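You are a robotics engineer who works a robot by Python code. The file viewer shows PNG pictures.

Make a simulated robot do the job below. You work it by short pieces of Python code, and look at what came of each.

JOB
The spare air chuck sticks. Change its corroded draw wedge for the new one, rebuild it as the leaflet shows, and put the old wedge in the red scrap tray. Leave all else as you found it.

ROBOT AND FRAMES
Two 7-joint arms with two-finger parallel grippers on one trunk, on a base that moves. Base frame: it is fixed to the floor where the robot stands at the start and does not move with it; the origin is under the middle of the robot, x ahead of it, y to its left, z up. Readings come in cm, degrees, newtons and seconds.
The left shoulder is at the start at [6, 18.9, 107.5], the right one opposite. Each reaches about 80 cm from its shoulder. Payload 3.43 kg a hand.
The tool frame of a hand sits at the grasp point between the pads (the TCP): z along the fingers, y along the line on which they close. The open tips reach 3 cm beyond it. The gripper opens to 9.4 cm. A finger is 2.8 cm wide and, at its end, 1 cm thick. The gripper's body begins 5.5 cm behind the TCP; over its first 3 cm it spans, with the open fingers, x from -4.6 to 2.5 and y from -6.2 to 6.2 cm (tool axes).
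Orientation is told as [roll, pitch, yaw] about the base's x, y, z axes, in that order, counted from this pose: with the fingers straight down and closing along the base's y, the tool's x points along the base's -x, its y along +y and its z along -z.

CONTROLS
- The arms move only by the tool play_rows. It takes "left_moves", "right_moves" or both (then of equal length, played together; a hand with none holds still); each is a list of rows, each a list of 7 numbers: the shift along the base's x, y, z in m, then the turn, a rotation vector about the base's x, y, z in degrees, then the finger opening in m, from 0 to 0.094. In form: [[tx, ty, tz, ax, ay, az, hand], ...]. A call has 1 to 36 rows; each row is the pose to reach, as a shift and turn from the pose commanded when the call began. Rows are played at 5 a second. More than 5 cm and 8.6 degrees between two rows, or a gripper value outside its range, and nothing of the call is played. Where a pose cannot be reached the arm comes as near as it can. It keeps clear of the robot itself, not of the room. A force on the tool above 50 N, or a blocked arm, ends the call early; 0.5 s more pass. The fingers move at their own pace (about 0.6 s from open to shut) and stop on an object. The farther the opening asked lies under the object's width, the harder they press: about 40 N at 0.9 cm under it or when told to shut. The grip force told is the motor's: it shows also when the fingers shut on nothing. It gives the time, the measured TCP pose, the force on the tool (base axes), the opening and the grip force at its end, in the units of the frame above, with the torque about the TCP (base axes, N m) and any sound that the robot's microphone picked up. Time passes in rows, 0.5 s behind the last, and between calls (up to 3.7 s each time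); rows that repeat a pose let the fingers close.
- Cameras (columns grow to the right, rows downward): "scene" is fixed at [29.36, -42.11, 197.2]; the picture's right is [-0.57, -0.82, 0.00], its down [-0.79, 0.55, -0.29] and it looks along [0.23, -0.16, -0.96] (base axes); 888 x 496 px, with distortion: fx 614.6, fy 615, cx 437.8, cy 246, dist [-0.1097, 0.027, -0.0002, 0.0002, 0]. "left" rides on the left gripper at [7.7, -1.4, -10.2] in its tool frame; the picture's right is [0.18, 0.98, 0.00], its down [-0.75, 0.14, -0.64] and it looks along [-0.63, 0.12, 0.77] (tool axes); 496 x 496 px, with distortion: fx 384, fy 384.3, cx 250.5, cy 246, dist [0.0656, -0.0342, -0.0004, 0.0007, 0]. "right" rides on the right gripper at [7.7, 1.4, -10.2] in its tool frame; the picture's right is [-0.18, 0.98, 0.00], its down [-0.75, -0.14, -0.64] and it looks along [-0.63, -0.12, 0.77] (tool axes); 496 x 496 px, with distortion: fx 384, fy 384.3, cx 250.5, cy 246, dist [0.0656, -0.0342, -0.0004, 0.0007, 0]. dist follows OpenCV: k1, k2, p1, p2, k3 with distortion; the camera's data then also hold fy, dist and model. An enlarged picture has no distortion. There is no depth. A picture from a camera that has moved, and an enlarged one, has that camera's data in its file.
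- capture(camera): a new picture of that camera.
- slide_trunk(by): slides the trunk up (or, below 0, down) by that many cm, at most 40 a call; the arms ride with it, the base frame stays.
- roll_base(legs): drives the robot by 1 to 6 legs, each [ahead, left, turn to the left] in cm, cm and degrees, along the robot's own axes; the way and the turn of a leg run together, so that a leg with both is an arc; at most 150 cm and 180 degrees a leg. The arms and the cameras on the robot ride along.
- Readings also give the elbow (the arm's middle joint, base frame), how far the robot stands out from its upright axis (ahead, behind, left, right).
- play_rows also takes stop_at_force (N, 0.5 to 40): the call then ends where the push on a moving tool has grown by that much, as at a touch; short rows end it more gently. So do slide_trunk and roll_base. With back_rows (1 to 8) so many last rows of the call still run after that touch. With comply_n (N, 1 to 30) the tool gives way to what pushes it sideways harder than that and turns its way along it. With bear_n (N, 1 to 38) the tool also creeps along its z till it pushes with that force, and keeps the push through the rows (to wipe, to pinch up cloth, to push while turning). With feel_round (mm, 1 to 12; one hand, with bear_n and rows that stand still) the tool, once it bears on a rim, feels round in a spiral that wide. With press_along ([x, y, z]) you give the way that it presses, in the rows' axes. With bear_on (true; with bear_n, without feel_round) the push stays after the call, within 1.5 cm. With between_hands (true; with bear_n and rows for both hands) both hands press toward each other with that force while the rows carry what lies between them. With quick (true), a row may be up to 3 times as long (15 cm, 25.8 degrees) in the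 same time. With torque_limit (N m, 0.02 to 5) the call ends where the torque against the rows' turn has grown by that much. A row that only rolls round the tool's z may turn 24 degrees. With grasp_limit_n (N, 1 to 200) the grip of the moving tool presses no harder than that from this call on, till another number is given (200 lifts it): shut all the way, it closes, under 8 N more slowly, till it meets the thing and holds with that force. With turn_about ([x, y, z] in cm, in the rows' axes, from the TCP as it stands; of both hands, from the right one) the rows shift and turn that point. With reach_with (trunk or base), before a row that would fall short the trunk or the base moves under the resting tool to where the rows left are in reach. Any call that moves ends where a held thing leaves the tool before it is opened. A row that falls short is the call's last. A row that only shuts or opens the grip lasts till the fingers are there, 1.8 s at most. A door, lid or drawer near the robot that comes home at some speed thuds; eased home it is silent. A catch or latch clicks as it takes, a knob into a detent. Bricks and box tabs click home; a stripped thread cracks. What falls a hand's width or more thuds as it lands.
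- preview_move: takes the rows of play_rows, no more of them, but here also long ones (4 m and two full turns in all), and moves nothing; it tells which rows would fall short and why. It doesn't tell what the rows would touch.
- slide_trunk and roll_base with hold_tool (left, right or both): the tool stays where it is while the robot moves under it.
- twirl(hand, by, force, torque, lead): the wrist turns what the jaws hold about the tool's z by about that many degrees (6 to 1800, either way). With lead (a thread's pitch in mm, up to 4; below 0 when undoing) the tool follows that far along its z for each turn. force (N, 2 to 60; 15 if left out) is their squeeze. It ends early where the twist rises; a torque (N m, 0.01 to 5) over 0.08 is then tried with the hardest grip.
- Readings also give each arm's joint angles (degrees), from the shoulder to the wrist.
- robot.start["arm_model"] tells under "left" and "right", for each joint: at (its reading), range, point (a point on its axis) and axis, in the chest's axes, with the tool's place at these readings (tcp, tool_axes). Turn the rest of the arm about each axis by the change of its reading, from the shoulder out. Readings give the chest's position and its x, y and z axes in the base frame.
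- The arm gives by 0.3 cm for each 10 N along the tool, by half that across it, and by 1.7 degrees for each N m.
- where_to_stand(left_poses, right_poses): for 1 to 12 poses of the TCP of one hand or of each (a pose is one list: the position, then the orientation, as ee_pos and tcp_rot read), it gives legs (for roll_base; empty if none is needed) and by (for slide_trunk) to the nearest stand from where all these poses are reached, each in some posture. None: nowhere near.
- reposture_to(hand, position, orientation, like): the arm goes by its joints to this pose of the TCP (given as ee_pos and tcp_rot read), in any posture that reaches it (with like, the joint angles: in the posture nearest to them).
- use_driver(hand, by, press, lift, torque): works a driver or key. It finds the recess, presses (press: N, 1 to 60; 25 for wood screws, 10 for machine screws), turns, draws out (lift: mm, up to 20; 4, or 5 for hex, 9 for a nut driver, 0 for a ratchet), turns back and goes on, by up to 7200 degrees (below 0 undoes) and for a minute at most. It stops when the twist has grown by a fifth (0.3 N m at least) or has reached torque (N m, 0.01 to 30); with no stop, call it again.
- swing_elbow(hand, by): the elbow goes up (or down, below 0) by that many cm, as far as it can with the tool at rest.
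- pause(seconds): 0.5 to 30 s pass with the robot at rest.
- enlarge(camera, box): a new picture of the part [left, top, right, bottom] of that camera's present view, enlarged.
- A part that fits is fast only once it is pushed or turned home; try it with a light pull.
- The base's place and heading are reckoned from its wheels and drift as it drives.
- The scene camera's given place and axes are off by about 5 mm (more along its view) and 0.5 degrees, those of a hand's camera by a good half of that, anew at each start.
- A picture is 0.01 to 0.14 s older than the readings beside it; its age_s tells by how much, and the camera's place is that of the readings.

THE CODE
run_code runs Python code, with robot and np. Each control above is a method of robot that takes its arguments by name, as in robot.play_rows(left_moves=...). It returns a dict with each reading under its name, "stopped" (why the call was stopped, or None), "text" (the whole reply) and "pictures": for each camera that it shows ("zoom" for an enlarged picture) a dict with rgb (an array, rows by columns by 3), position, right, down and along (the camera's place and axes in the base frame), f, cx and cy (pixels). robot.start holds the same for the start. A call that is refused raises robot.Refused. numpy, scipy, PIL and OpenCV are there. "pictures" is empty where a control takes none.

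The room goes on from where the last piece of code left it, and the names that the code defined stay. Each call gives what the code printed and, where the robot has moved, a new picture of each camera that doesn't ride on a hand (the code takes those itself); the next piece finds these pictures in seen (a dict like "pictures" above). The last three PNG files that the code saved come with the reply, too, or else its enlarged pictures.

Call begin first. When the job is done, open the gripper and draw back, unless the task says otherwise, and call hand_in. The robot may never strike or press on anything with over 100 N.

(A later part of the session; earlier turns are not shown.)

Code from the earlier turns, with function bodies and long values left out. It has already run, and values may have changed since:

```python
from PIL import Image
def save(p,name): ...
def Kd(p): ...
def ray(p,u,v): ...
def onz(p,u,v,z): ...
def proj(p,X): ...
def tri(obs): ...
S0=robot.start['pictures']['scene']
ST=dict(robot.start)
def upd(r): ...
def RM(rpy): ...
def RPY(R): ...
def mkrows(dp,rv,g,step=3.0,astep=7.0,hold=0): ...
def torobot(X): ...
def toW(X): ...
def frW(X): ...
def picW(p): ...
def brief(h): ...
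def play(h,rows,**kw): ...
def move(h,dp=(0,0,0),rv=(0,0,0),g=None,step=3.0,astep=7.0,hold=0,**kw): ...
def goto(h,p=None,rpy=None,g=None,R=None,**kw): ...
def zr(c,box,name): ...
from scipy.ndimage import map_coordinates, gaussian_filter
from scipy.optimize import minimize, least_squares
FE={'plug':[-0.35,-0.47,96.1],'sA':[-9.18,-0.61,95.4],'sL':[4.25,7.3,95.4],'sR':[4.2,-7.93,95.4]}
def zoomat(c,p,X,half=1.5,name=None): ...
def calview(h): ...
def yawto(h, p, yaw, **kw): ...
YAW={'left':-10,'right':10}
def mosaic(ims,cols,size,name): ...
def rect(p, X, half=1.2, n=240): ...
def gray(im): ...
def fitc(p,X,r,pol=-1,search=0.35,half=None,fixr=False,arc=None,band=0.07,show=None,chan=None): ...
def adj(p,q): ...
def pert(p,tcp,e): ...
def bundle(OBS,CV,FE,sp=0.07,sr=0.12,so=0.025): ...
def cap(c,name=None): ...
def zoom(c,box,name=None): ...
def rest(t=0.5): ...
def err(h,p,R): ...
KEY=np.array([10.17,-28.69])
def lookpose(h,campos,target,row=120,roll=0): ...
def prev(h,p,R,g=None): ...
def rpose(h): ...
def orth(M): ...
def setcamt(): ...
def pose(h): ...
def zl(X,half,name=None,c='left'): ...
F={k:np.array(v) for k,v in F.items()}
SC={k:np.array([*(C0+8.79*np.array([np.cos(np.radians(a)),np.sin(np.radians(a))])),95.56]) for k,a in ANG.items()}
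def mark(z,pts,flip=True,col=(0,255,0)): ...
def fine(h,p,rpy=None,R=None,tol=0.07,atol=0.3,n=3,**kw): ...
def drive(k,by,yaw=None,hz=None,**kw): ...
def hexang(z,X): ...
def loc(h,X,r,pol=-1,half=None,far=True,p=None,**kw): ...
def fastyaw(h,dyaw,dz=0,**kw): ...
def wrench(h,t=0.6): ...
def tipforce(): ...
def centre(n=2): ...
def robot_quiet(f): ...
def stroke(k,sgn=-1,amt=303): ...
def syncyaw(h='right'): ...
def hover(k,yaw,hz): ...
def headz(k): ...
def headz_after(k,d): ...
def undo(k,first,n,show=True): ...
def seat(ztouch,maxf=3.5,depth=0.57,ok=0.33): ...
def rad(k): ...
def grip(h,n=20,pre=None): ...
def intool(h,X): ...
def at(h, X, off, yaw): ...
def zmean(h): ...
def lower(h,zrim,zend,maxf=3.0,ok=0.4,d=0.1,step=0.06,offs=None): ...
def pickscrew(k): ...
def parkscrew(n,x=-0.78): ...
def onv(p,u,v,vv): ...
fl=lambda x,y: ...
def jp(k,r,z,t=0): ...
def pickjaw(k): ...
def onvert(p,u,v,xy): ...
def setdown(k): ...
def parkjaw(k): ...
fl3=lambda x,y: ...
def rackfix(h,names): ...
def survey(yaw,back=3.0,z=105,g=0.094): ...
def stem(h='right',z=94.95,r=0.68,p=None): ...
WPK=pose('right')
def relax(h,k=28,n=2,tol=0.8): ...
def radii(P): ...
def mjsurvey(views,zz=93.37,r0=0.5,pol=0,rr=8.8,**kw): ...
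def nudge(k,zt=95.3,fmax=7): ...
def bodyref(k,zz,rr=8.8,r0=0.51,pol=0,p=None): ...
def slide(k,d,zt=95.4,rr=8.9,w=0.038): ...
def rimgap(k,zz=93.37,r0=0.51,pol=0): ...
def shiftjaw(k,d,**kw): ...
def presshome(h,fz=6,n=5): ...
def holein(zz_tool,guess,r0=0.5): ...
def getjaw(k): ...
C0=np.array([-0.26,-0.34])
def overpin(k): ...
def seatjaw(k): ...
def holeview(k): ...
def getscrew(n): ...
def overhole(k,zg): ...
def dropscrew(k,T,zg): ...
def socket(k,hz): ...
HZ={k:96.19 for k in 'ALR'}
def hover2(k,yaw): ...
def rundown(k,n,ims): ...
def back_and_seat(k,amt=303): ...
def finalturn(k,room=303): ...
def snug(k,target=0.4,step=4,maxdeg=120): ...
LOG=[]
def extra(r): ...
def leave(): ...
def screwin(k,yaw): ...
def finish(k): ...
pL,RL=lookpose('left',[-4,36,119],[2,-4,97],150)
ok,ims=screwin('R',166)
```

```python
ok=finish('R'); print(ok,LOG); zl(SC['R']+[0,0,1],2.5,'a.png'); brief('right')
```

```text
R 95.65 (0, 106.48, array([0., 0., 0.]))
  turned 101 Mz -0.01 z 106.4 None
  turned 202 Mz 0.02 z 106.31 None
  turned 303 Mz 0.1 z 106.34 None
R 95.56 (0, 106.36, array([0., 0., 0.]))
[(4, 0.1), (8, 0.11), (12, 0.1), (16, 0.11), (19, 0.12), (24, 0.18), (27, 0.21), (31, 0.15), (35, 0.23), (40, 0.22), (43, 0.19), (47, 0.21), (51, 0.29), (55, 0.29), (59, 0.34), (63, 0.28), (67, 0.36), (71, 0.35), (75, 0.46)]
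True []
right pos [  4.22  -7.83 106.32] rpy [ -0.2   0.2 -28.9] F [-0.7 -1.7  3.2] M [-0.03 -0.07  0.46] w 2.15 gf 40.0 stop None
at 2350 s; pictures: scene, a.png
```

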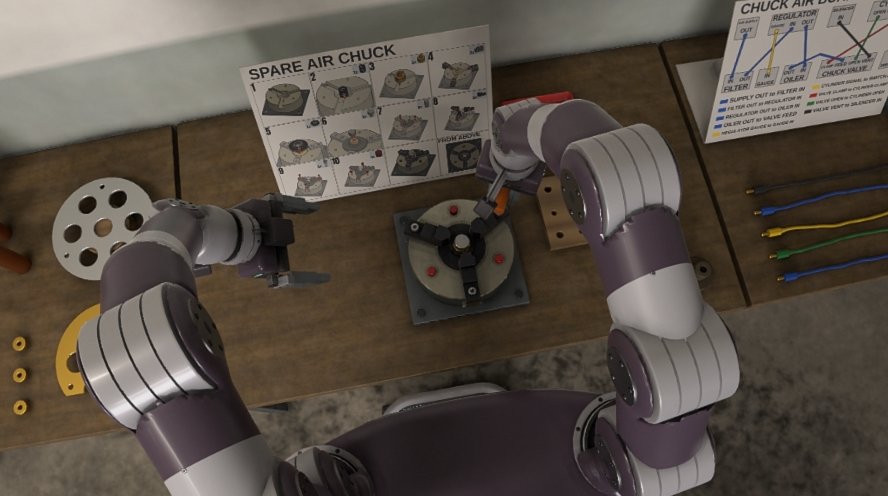

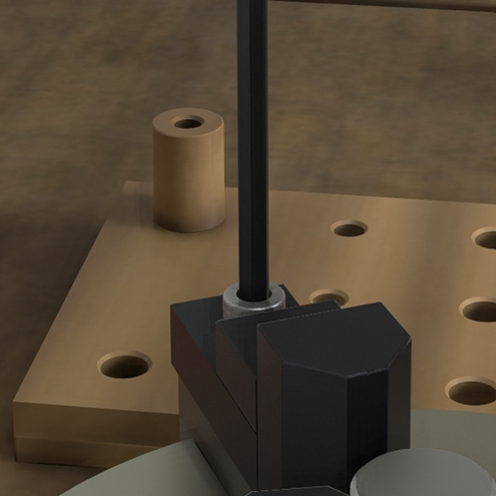

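```python
leave(); syncyaw(); move('right',[0,0,3]); yawto('right',[*KEY,110],90.8)
goto('right',[*KEY,102.2],[0,0,90.8]); fine('right',[*KEY,101.7],[0,0,90.8]); brief('right')
ims=[mark(zl([*KEY,90.5],2.5),[])]
ok=lower('right',101.18,96.8,maxf=4); brief('right')
if ok and zmean('right')<97.3:
    move('right',g=0.028,hold=2); move('right',g=0.045,hold=2); move('right',[0,0,8],step=1.5)
    ims.append(mark(zl([*KEY,93],6),[]))
mosaic(ims,2,496,'a.png')
```

```text
right pos [ 10.24 -28.67 101.84] rpy [-0.2  0.2 90.4] F [-0.4  0.  -0.3] M [-0.03 -0.01  0.01] w 2.15 gf 40.8 stop None
in at try 0 z 97.09 stopped
right pos [ 10.21 -28.68  97.11] rpy [-0.1  0.1 90.4] F [-1.  -0.8  0. ] M [-0.02  0.09 -0.03] w 2.15 gf 40.2 stop stopped in row 35 (right hand): the force on the tool changed by as much as was asked; the commanded pose now lies on the row's line, as far along as the tool got
at 2378 s; pictures: scene, a.png
```

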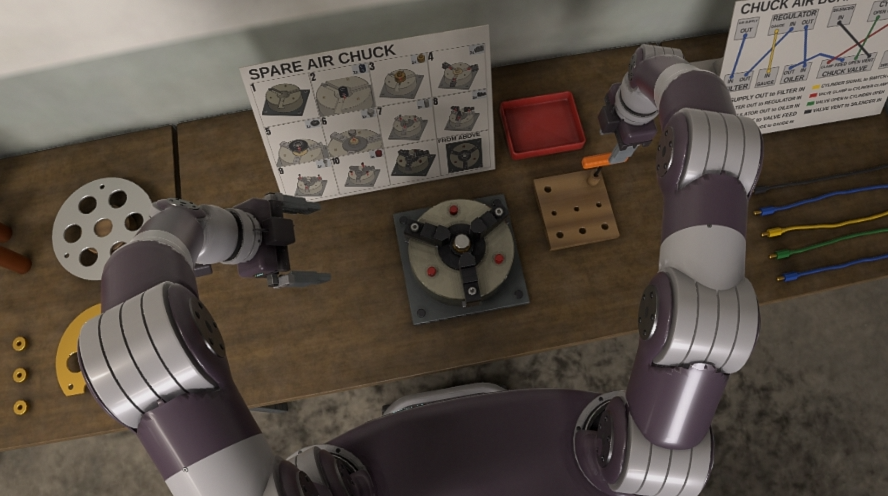

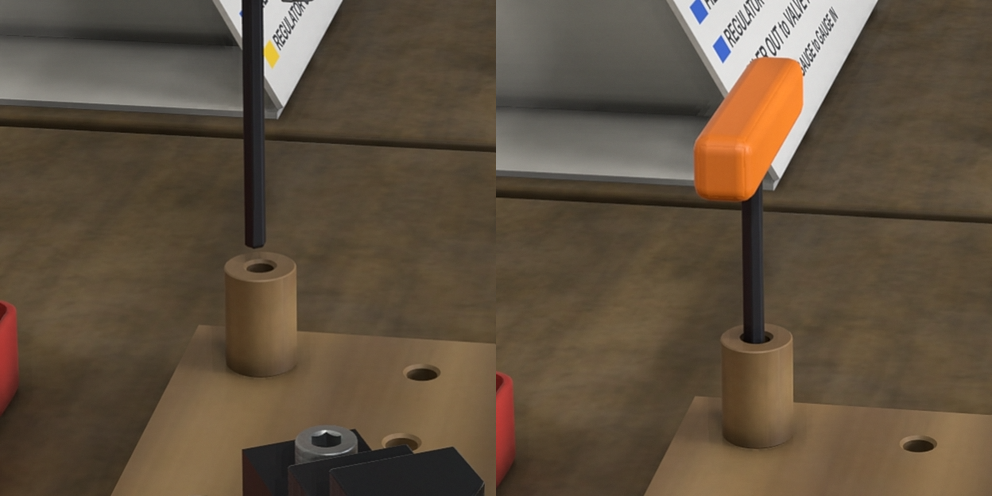

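```python
goto('left',[-10,34,116],[0,0,-30]); YAW['left']=-30
def fullsurvey(views):
    CV2=[];OB=[]
    for yaw,back,z in views:
        survey(yaw,back,z); CV2.append(calview('right'))
    ims=[]
    for i,d in enumerate(CV2):
        for n,X in FE.items():
            if n not in d['z']: continue
            z=d['z'][n]; far=np.degrees(np.arctan2(*(np.array(X)-z['position'])[1::-1]))
            c,r_,im,sc=fitc(z,X,1.2 if n=='plug' else 0.635,-1,arc=(far,100),fixr=True)
            if sc>0.012: OB.append((i,n,z,proj(z,c),c)); ims.append(im)
    names=list(FE);nv=len(CV2)
    def f(x):
        Fx=x[:12].reshape(-1,3);E=x[12:].reshape(nv,6);res=[]
        for i,n,z,uv,_ in OB:
            pp=pert(z,CV2[i]['pose'][0],E[i]);X=Fx[names.index(n)]
            res+=list((proj(pp,X)-uv)*((X-pp['position'])@pp['along'])/pp['f']/(0.025*(2 if n=='plug' else 1)))
        return np.array(res+list((E[:,:3]/0.07).ravel())+list((E[:,3:]/0.12).ravel()))
    s=least_squares(f,np.r_[np.array([FE[n] for n in names]).ravel(),np.zeros(6*nv)],loss='soft_l1',f_scale=1.5)
    Fx=dict(zip(names,s.x[:12].reshape(-1,3))); print(Fx, 'res',s.fun[:2*len(OB)].std())
    print(radii({k:Fx['s'+k] for k in 'ALR'})); return ims,CV2
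FE={k:np.array(v) for k,v in F.items()}
move('right',[0,0,max(0,107-rpose('right')[0][2])])
ims,CV2=fullsurvey([(130,4,108),(70,5,109),(10,6,108),(-50,5,108),(-110,5,109)])
print('as found',F); mosaic(ims,7,190,'a.png')
```

```text
{'plug': array([-0.18, -0.36, 96.11]), 'sA': array([-8.98, -0.5 , 95.44]), 'sL': array([ 4.1 ,  7.27, 95.43]), 'sR': array([ 4.31, -7.93, 95.42])} res 0.33730060027417286
(array([-0.19, -0.38]), {'A': 8.795, 'L': 8.769, 'R': 8.788})
as found {'plug': array([-0.19, -0.4 , 96.21]), 'sA': array([-9.01, -0.55, 95.54]), 'sL': array([ 4.06,  7.26, 95.55]), 'sR': array([ 4.29, -7.97, 95.58])}
at 2397 s; pictures: scene, a.png
```

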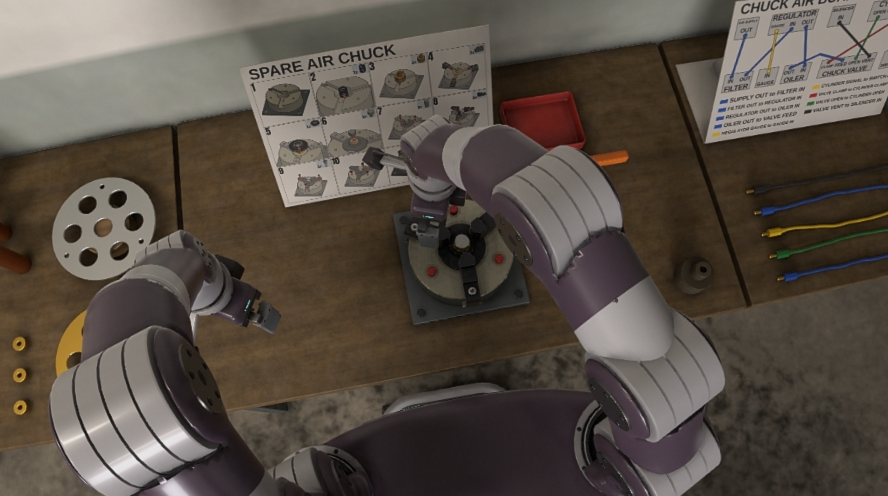

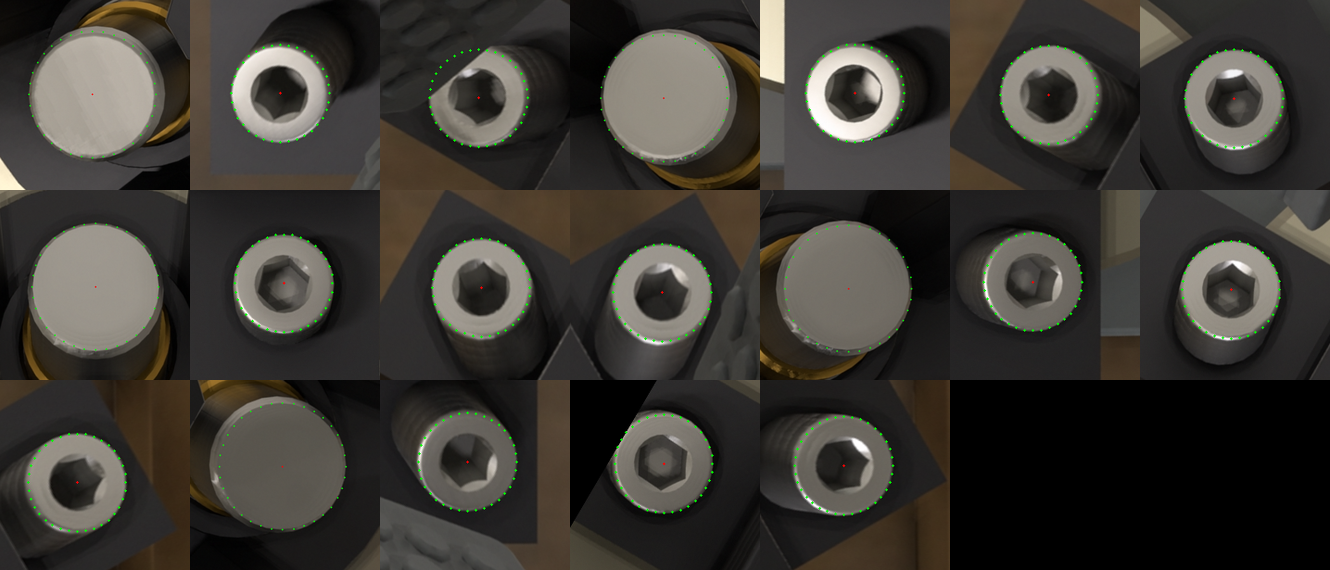

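```python
syncyaw(); yawto('right',[4,-19,109],10,g=0.094); goto('right',[8,-20,107],[0,-12,10]); rest(); TA=cap('right','a.png'); brief('right')
goto('right',[10,-12,108],[0,-8,-35]); rest(); TB=cap('right','b.png'); brief('right')
```

```text
right pos [  7.86 -19.84 106.83] rpy [ -0.2 -11.9  10.2] F [ 0.4 -0.5 -0.7] M [ 0.01 -0.02  0.  ] w 9.4 gf 0.1 stop None
right pos [ 10.04 -12.2  108.37] rpy [ -0.1  -8.3 -34.8] F [-0.7 -0.2 -0.1] M [0.01 0.02 0.02] w 9.4 gf 0.1 stop None
at 2406 s; pictures: scene, a.png, b.png
```

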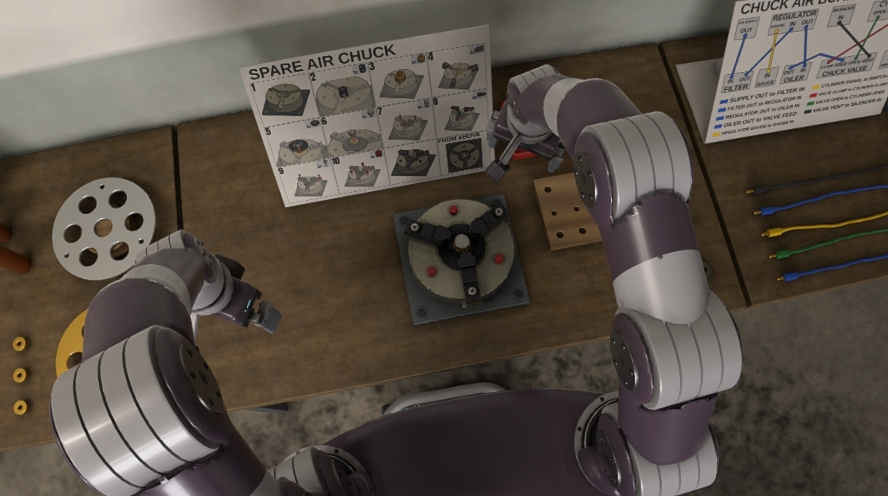

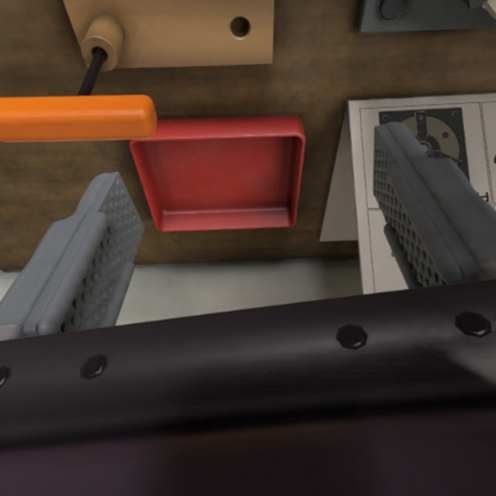

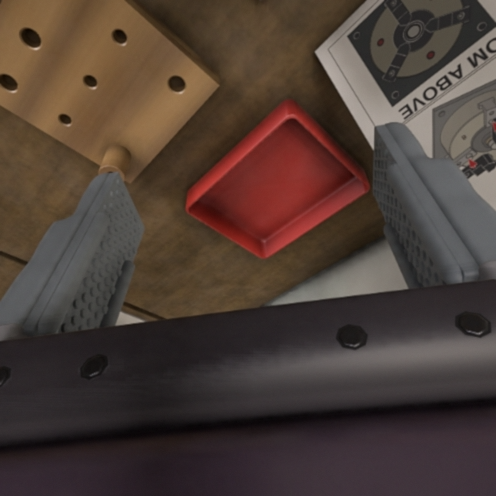

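```python
cs=[tri([(TA,*a),(TB,*b)]) for a,b in [((305,137),(292,113)),((131,143),(186,208)),((158,230),(264,259)),((294,226),(369,187))]]
for c in cs: print(c)
TC=np.mean([c[0] for c in cs],0); print(TC)
print(tri([(TA,349,101),(TB,315,51)]))
syncyaw(); goto('right',[0,-25,110],[0,0,0.87],g=0.046)
for lean in (0,10,20,28):
    R=RM([0,-lean,0.87])
    for z in (106,93): 
        print(lean,z,end=' '); prev('right',np.r_[TC[:2],z],R)
    print(lean,'pick',end=' '); prev('right',WPK[0],R)
```

```text
(array([ 17.99, -14.57,  88.09]), array([0.02, 0.02]))
(array([ 18.34, -29.18,  87.85]), array([0.08, 0.08]))
(array([ 30.03, -29.26,  87.72]), array([0.13, 0.13]))
(array([ 29.49, -14.47,  87.98]), array([0., 0.]))
[ 23.96 -21.87  87.91]
(array([ 16.59, -10.7 ,  85.35]), array([0.05, 0.05]))
0 106 right hand would fall short: row 7, 8, 9 (row 7: joint 6 at its end (1 is at the shoulder); short by 1.0 cm and 0.0 degrees; no clear posture reaches the last pose from here; it does with the base 10.0 cm ahead and 0.0 to the left; it does with the tool turned by [-12.0, -28.0, 0.0] degrees about the base axes; with reach_with the robot looks for a place from which the rows are in reach)
0 93 right hand would fall short: row 8, 9, 10 (row 8: joint 6 at its end (1 is at the shoulder); short by 0.3 cm and 0.0 degrees; no clear posture reaches the last pose from here; it does with the base 10.0 cm ahead and 0.0 to the left; it does with the tool turned by [-12.0, -28.0, 0.0] degrees about the base axes; with reach_with the robot looks for a place from which the rows are in reach)
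0 pick every row is in reach
10 106 every row is in reach
10 93 right hand would fall short: row 10 (row 10: joint 6 at its end (1 is at the shoulder); short by 1.2 cm and 0.0 degrees; the last pose is in reach with the trunk moved by -5.0 cm; with reach_with the robot looks for a place from which the rows are in reach)
10 pick every row is in reach
20 106 every row is in reach
20 93 every row is in reach
20 pick every row is in reach
28 106 every row is in reach
28 93 every row is in reach
28 pick every row is in reach
at 2407 s; pictures: scene
```

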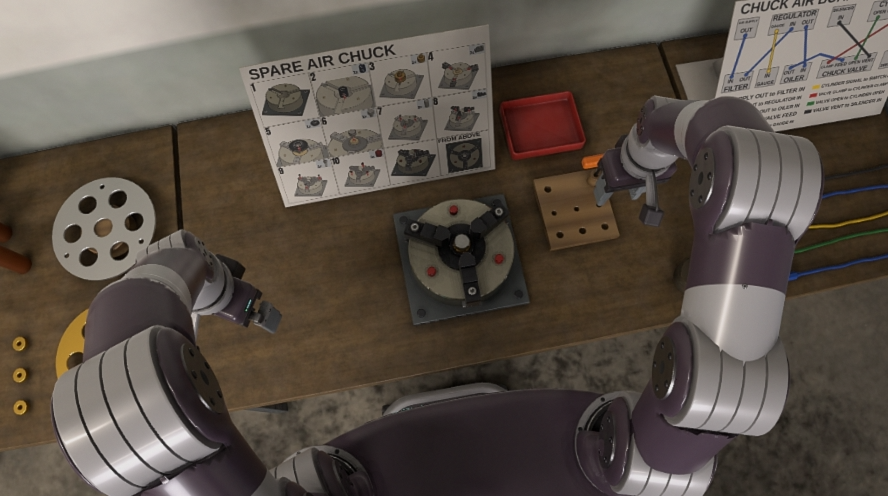

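```python
RLn=RM([0,-20,0.87]); w0=WPK[0]
goto('right',[w0[0]-1,w0[1],104],R=RLn); goto('right',[w0[0]-1.6,w0[1],97.5],R=RLn,step=1.5,hold=1); brief('right')
p=cap('right','b.png'); X=np.r_[w0[:2],91.85]; z=zoomat('right',p,X,2.2); c,r_,im,_=fitc(z,X,0.71,0,search=0.5); print(c,r_,w0)
assert np.abs(c-X).max()<0.45
P=np.r_[c[0]-0.65,c[1],92.75]
r=goto('right',P+[0,0,0.15],R=RLn,step=0.3,stop_at_force=4); assert not r['stopped']; fine('right',P,R=RLn,stop_at_force=4)
grip('right',200,pre=0.036); OG=pose('right')
move('right',[0,0,2],step=0.3); brief('right'); move('right',[0,0,13],step=1.5); brief('right')
mosaic([im,cap('right')['rgb']],2,496,'a.png')
```

```text
right pos [-13.67 -43.36  97.61] rpy [  0.2 -20.1   0.6] F [-0.9  0.1 -0.2] M [-0.02 -0.01 -0.02] w 4.62 gf 0.1 stop None
[-12.13 -43.    91.85] 0.7091986362142061 [-12.02 -43.    92.64]
right pos [-12.9  -42.98  92.8 ] rpy [ -0.1 -19.9   0.7] F [1.8 0.1 0.5] M [ 0.26  0.06 -0.01] w 2.99 gf 39.9 stop None
right pos [-12.82 -43.05  94.73] rpy [ -0.  -20.    0.6] F [ 0.1 -0.4 -9.9] M [0.03 0.1  0.03] w 2.99 gf 39.9 stop None
right pos [-12.6  -43.13 107.76] rpy [ -0.1 -19.9   0.7] F [  0.2   1.3 -11.1] M [ 0.01  0.1  -0.01] w 2.99 gf 39.8 stop None
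at 2425 s; pictures: scene, b.png, a.png
```

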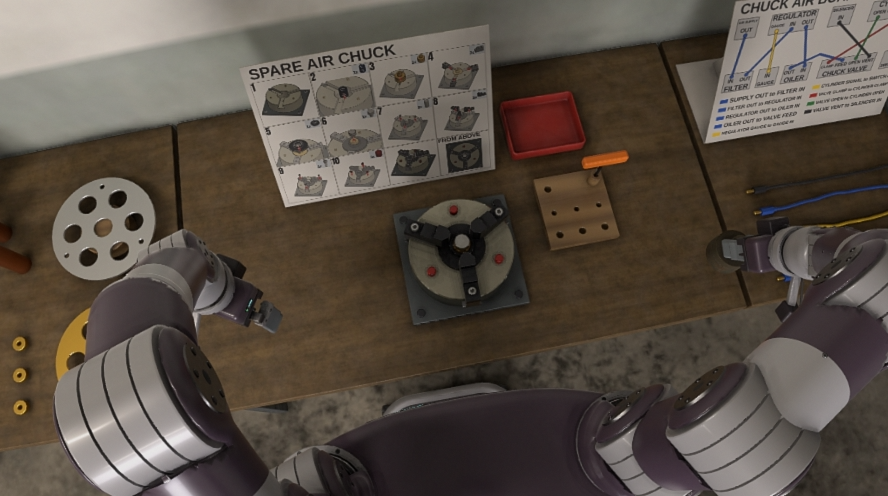

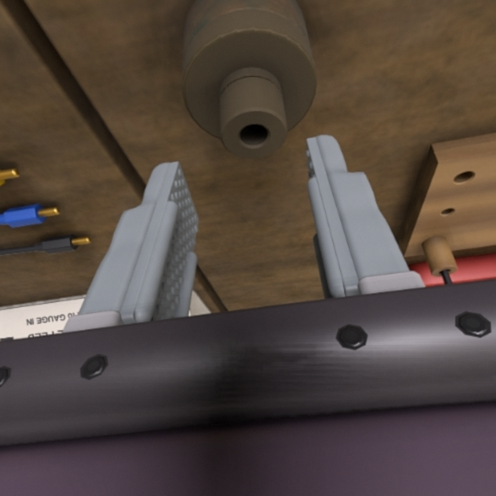

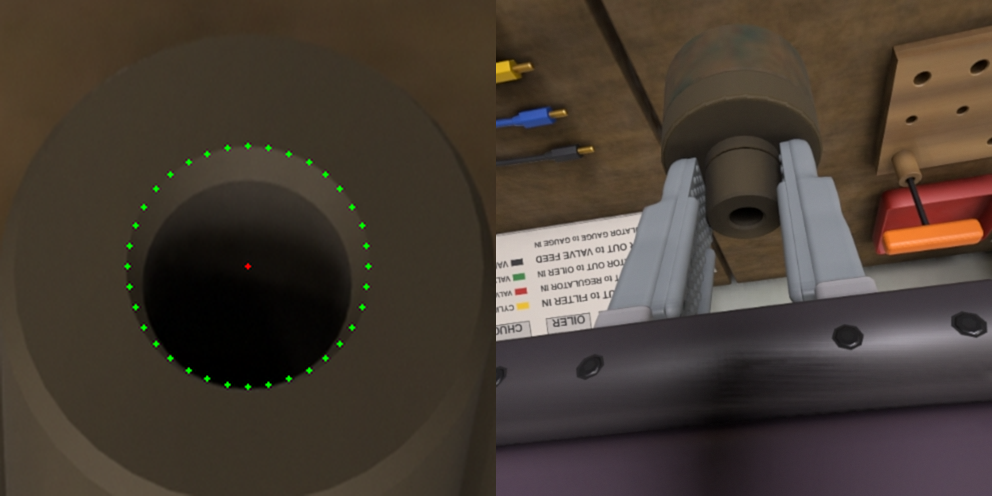

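```python
move('right',[0,0,2]); goto('right',[0,-21.6,109.8],R=RLn,step=2)
r=goto('right',[23.1,-21.6,109],R=RLn,step=2); brief('right')
r=goto('right',[23.1,-21.6,97],R=RLn,step=0.5,stop_at_force=6); brief('right'); assert not r['stopped']
ims=[cap('right')['rgb']]
r=goto('right',[23.1,-21.6,94.3],R=RLn,step=0.2,stop_at_force=6); brief('right'); assert not r['stopped']
r=move('right',[0,0,-2],step=0.06,stop_at_force=10); brief('right')
ims.append(cap('right')['rgb']); mosaic(ims,2,496,'a.png')
```

```text
right pos [ 22.9  -21.84 109.05] rpy [  0.3 -19.9   0.9] F [ -0.3   0.4 -10.4] M [-0.    0.08  0.  ] w 2.99 gf 40.3 stop None
right pos [ 23.05 -21.54  97.09] rpy [  0.3 -20.1   0.9] F [  0.4   0.1 -10.2] M [-0.01  0.12  0.01] w 2.99 gf 39.7 stop None
right pos [ 23.14 -21.55  94.4 ] rpy [ -0.1 -19.7   1.1] F [  0.3   0.3 -11. ] M [0.02 0.08 0.  ] w 2.99 gf 39.5 stop None
  >> stopped in row 30 (right hand): the force on the tool changed by as much as was asked; the commanded pose now lies on the row's line, as far along as the tool got
right pos [ 23.13 -21.56  93.19] rpy [ -0.2 -19.7   1. ] F [ 0.3 -0.1 -6.4] M [ 0.05  0.07 -0.04] w 2.99 gf 39.7 stop stopped in row 30 (right hand): the force on the tool changed by as much as was asked; the commanded pose now lies on the row's line, as far along as the tool got
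at 2447 s; pictures: scene, a.png
```

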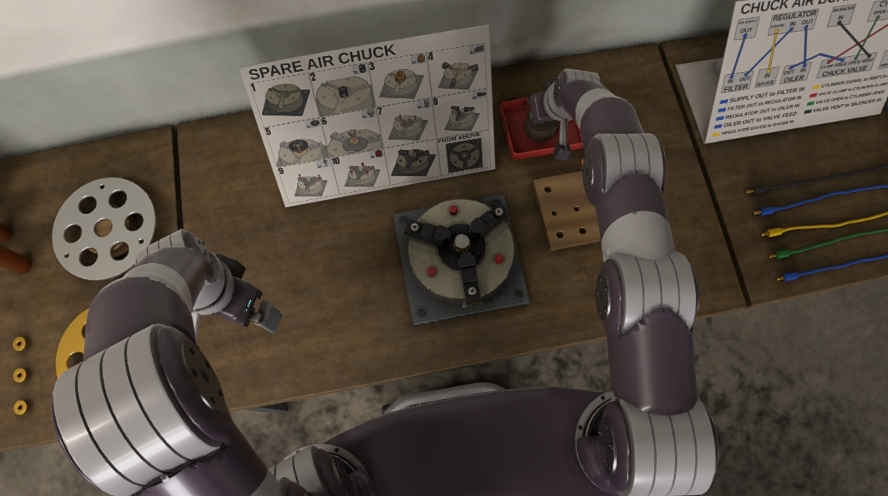

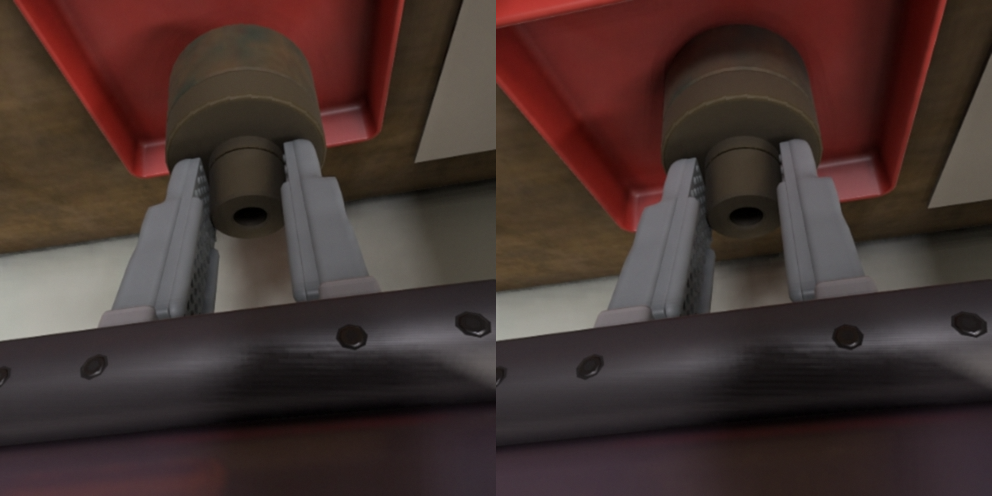

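```python
move('right',[0,0,-0.12]); move('right',g=0.036,hold=2); move('right',g=0.055,hold=2)
move('right',[0,0,5],step=0.8); move('right',[0,0,10],step=2,g=0.094)
goto('right',[4,-21,110],[0,-8,10]); rest(); ims=[cap('right')['rgb']]
goto('right',[-9,-0.4,106],[0,-8,10]); rest(); p=cap('right'); ims.append(zoom('right',[100,20,390,310])['rgb'])
goto('right',[-9,-10,112],[0,0,0]); goto('right',[-16,-40,116],[0,0,0]); brief('right')
pL,RL=lookpose('left',[-10,37,106],[-1,0,94],140); goto('left',pL,R=RL); rest()
ims.append(mark(zl([*C0,93],12),[]))
goto('left',[-14,38,116],[0,0,-10]); brief('left')
mosaic(ims,3,500,'a.png')
r=robot.enlarge(camera='scene',box=[380,80,660,335]); save(r['pictures']['zoom'],'b.png')
s1=robot.capture(camera='scene')['pictures']['scene']
d=np.abs(gaussian_filter(gray(s1['rgb']),1)-gaussian_filter(gray(S0['rgb']),1)); Image.fromarray(np.clip(d*4,0,255).astype('u1')).save('c.png')
print(LOG)
```

```text
right pos [-16.01 -40.   116.04] rpy [0.1 0.  0.1] F [0.3 0.5 0. ] M [0.01 0.03 0.02] w 9.4 gf 0.1 stop None
left pos [-14.09  37.99 115.9 ] rpy [ 0.1 -0.2 -9.9] F [-0.8  0.1  1.3] M [ 0.01  0.02 -0.01] w 9.37 gf 0.1 stop None
[]
at 2472 s; pictures: scene, a.png, b.png, c.png
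```

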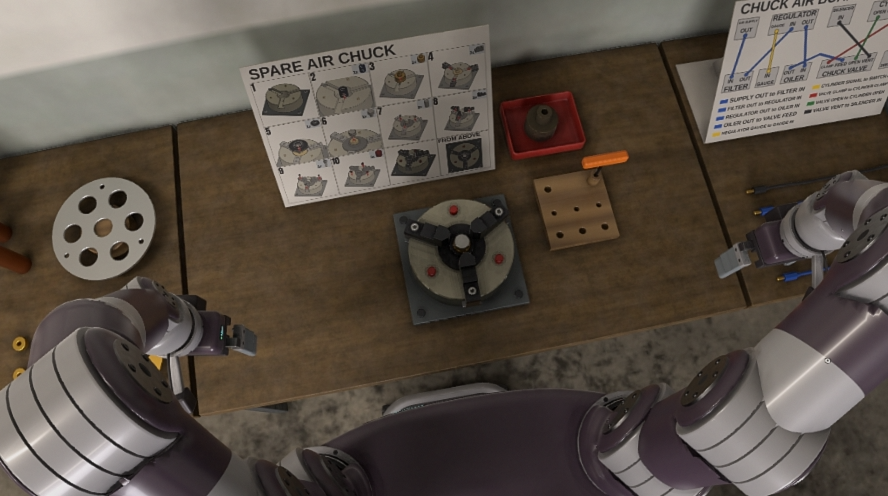

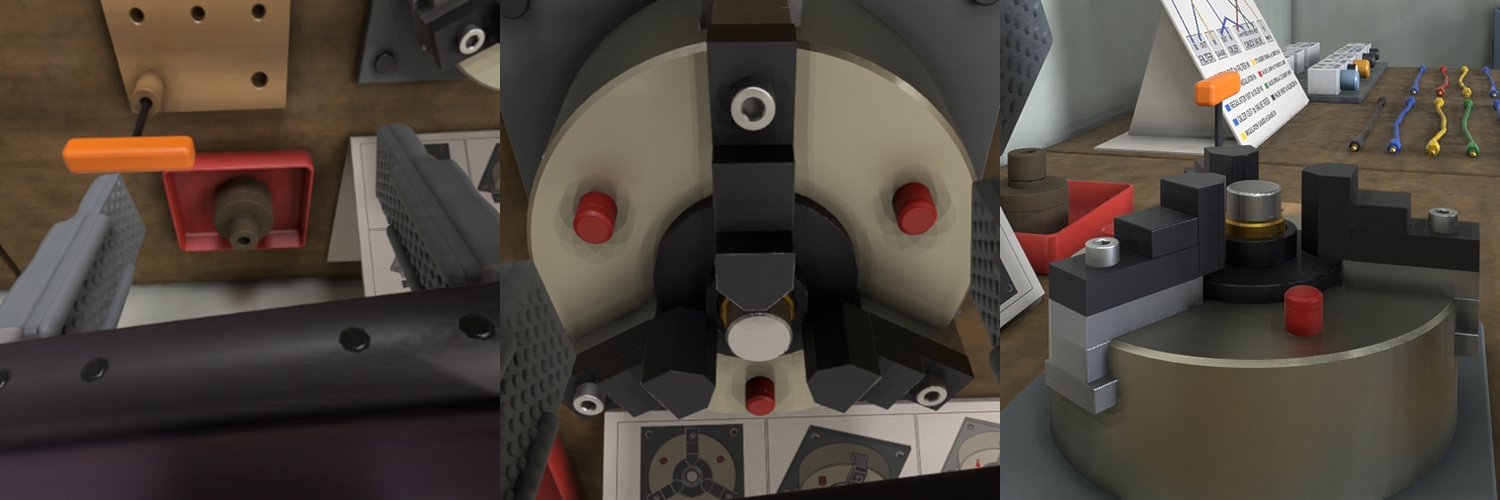

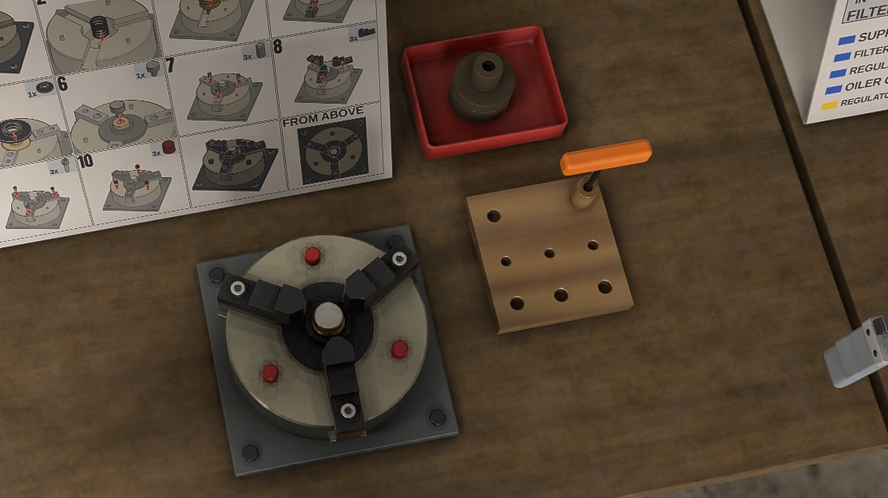

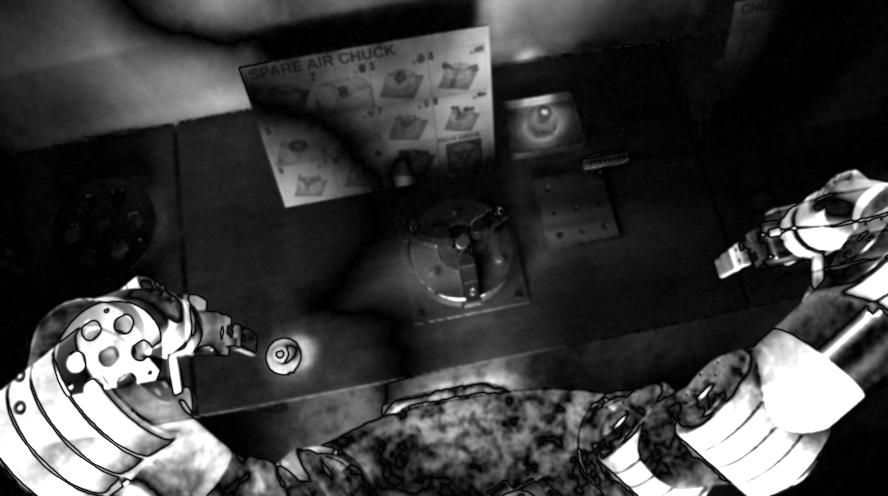

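Request:
hand_in()

```text
Handed in.
```

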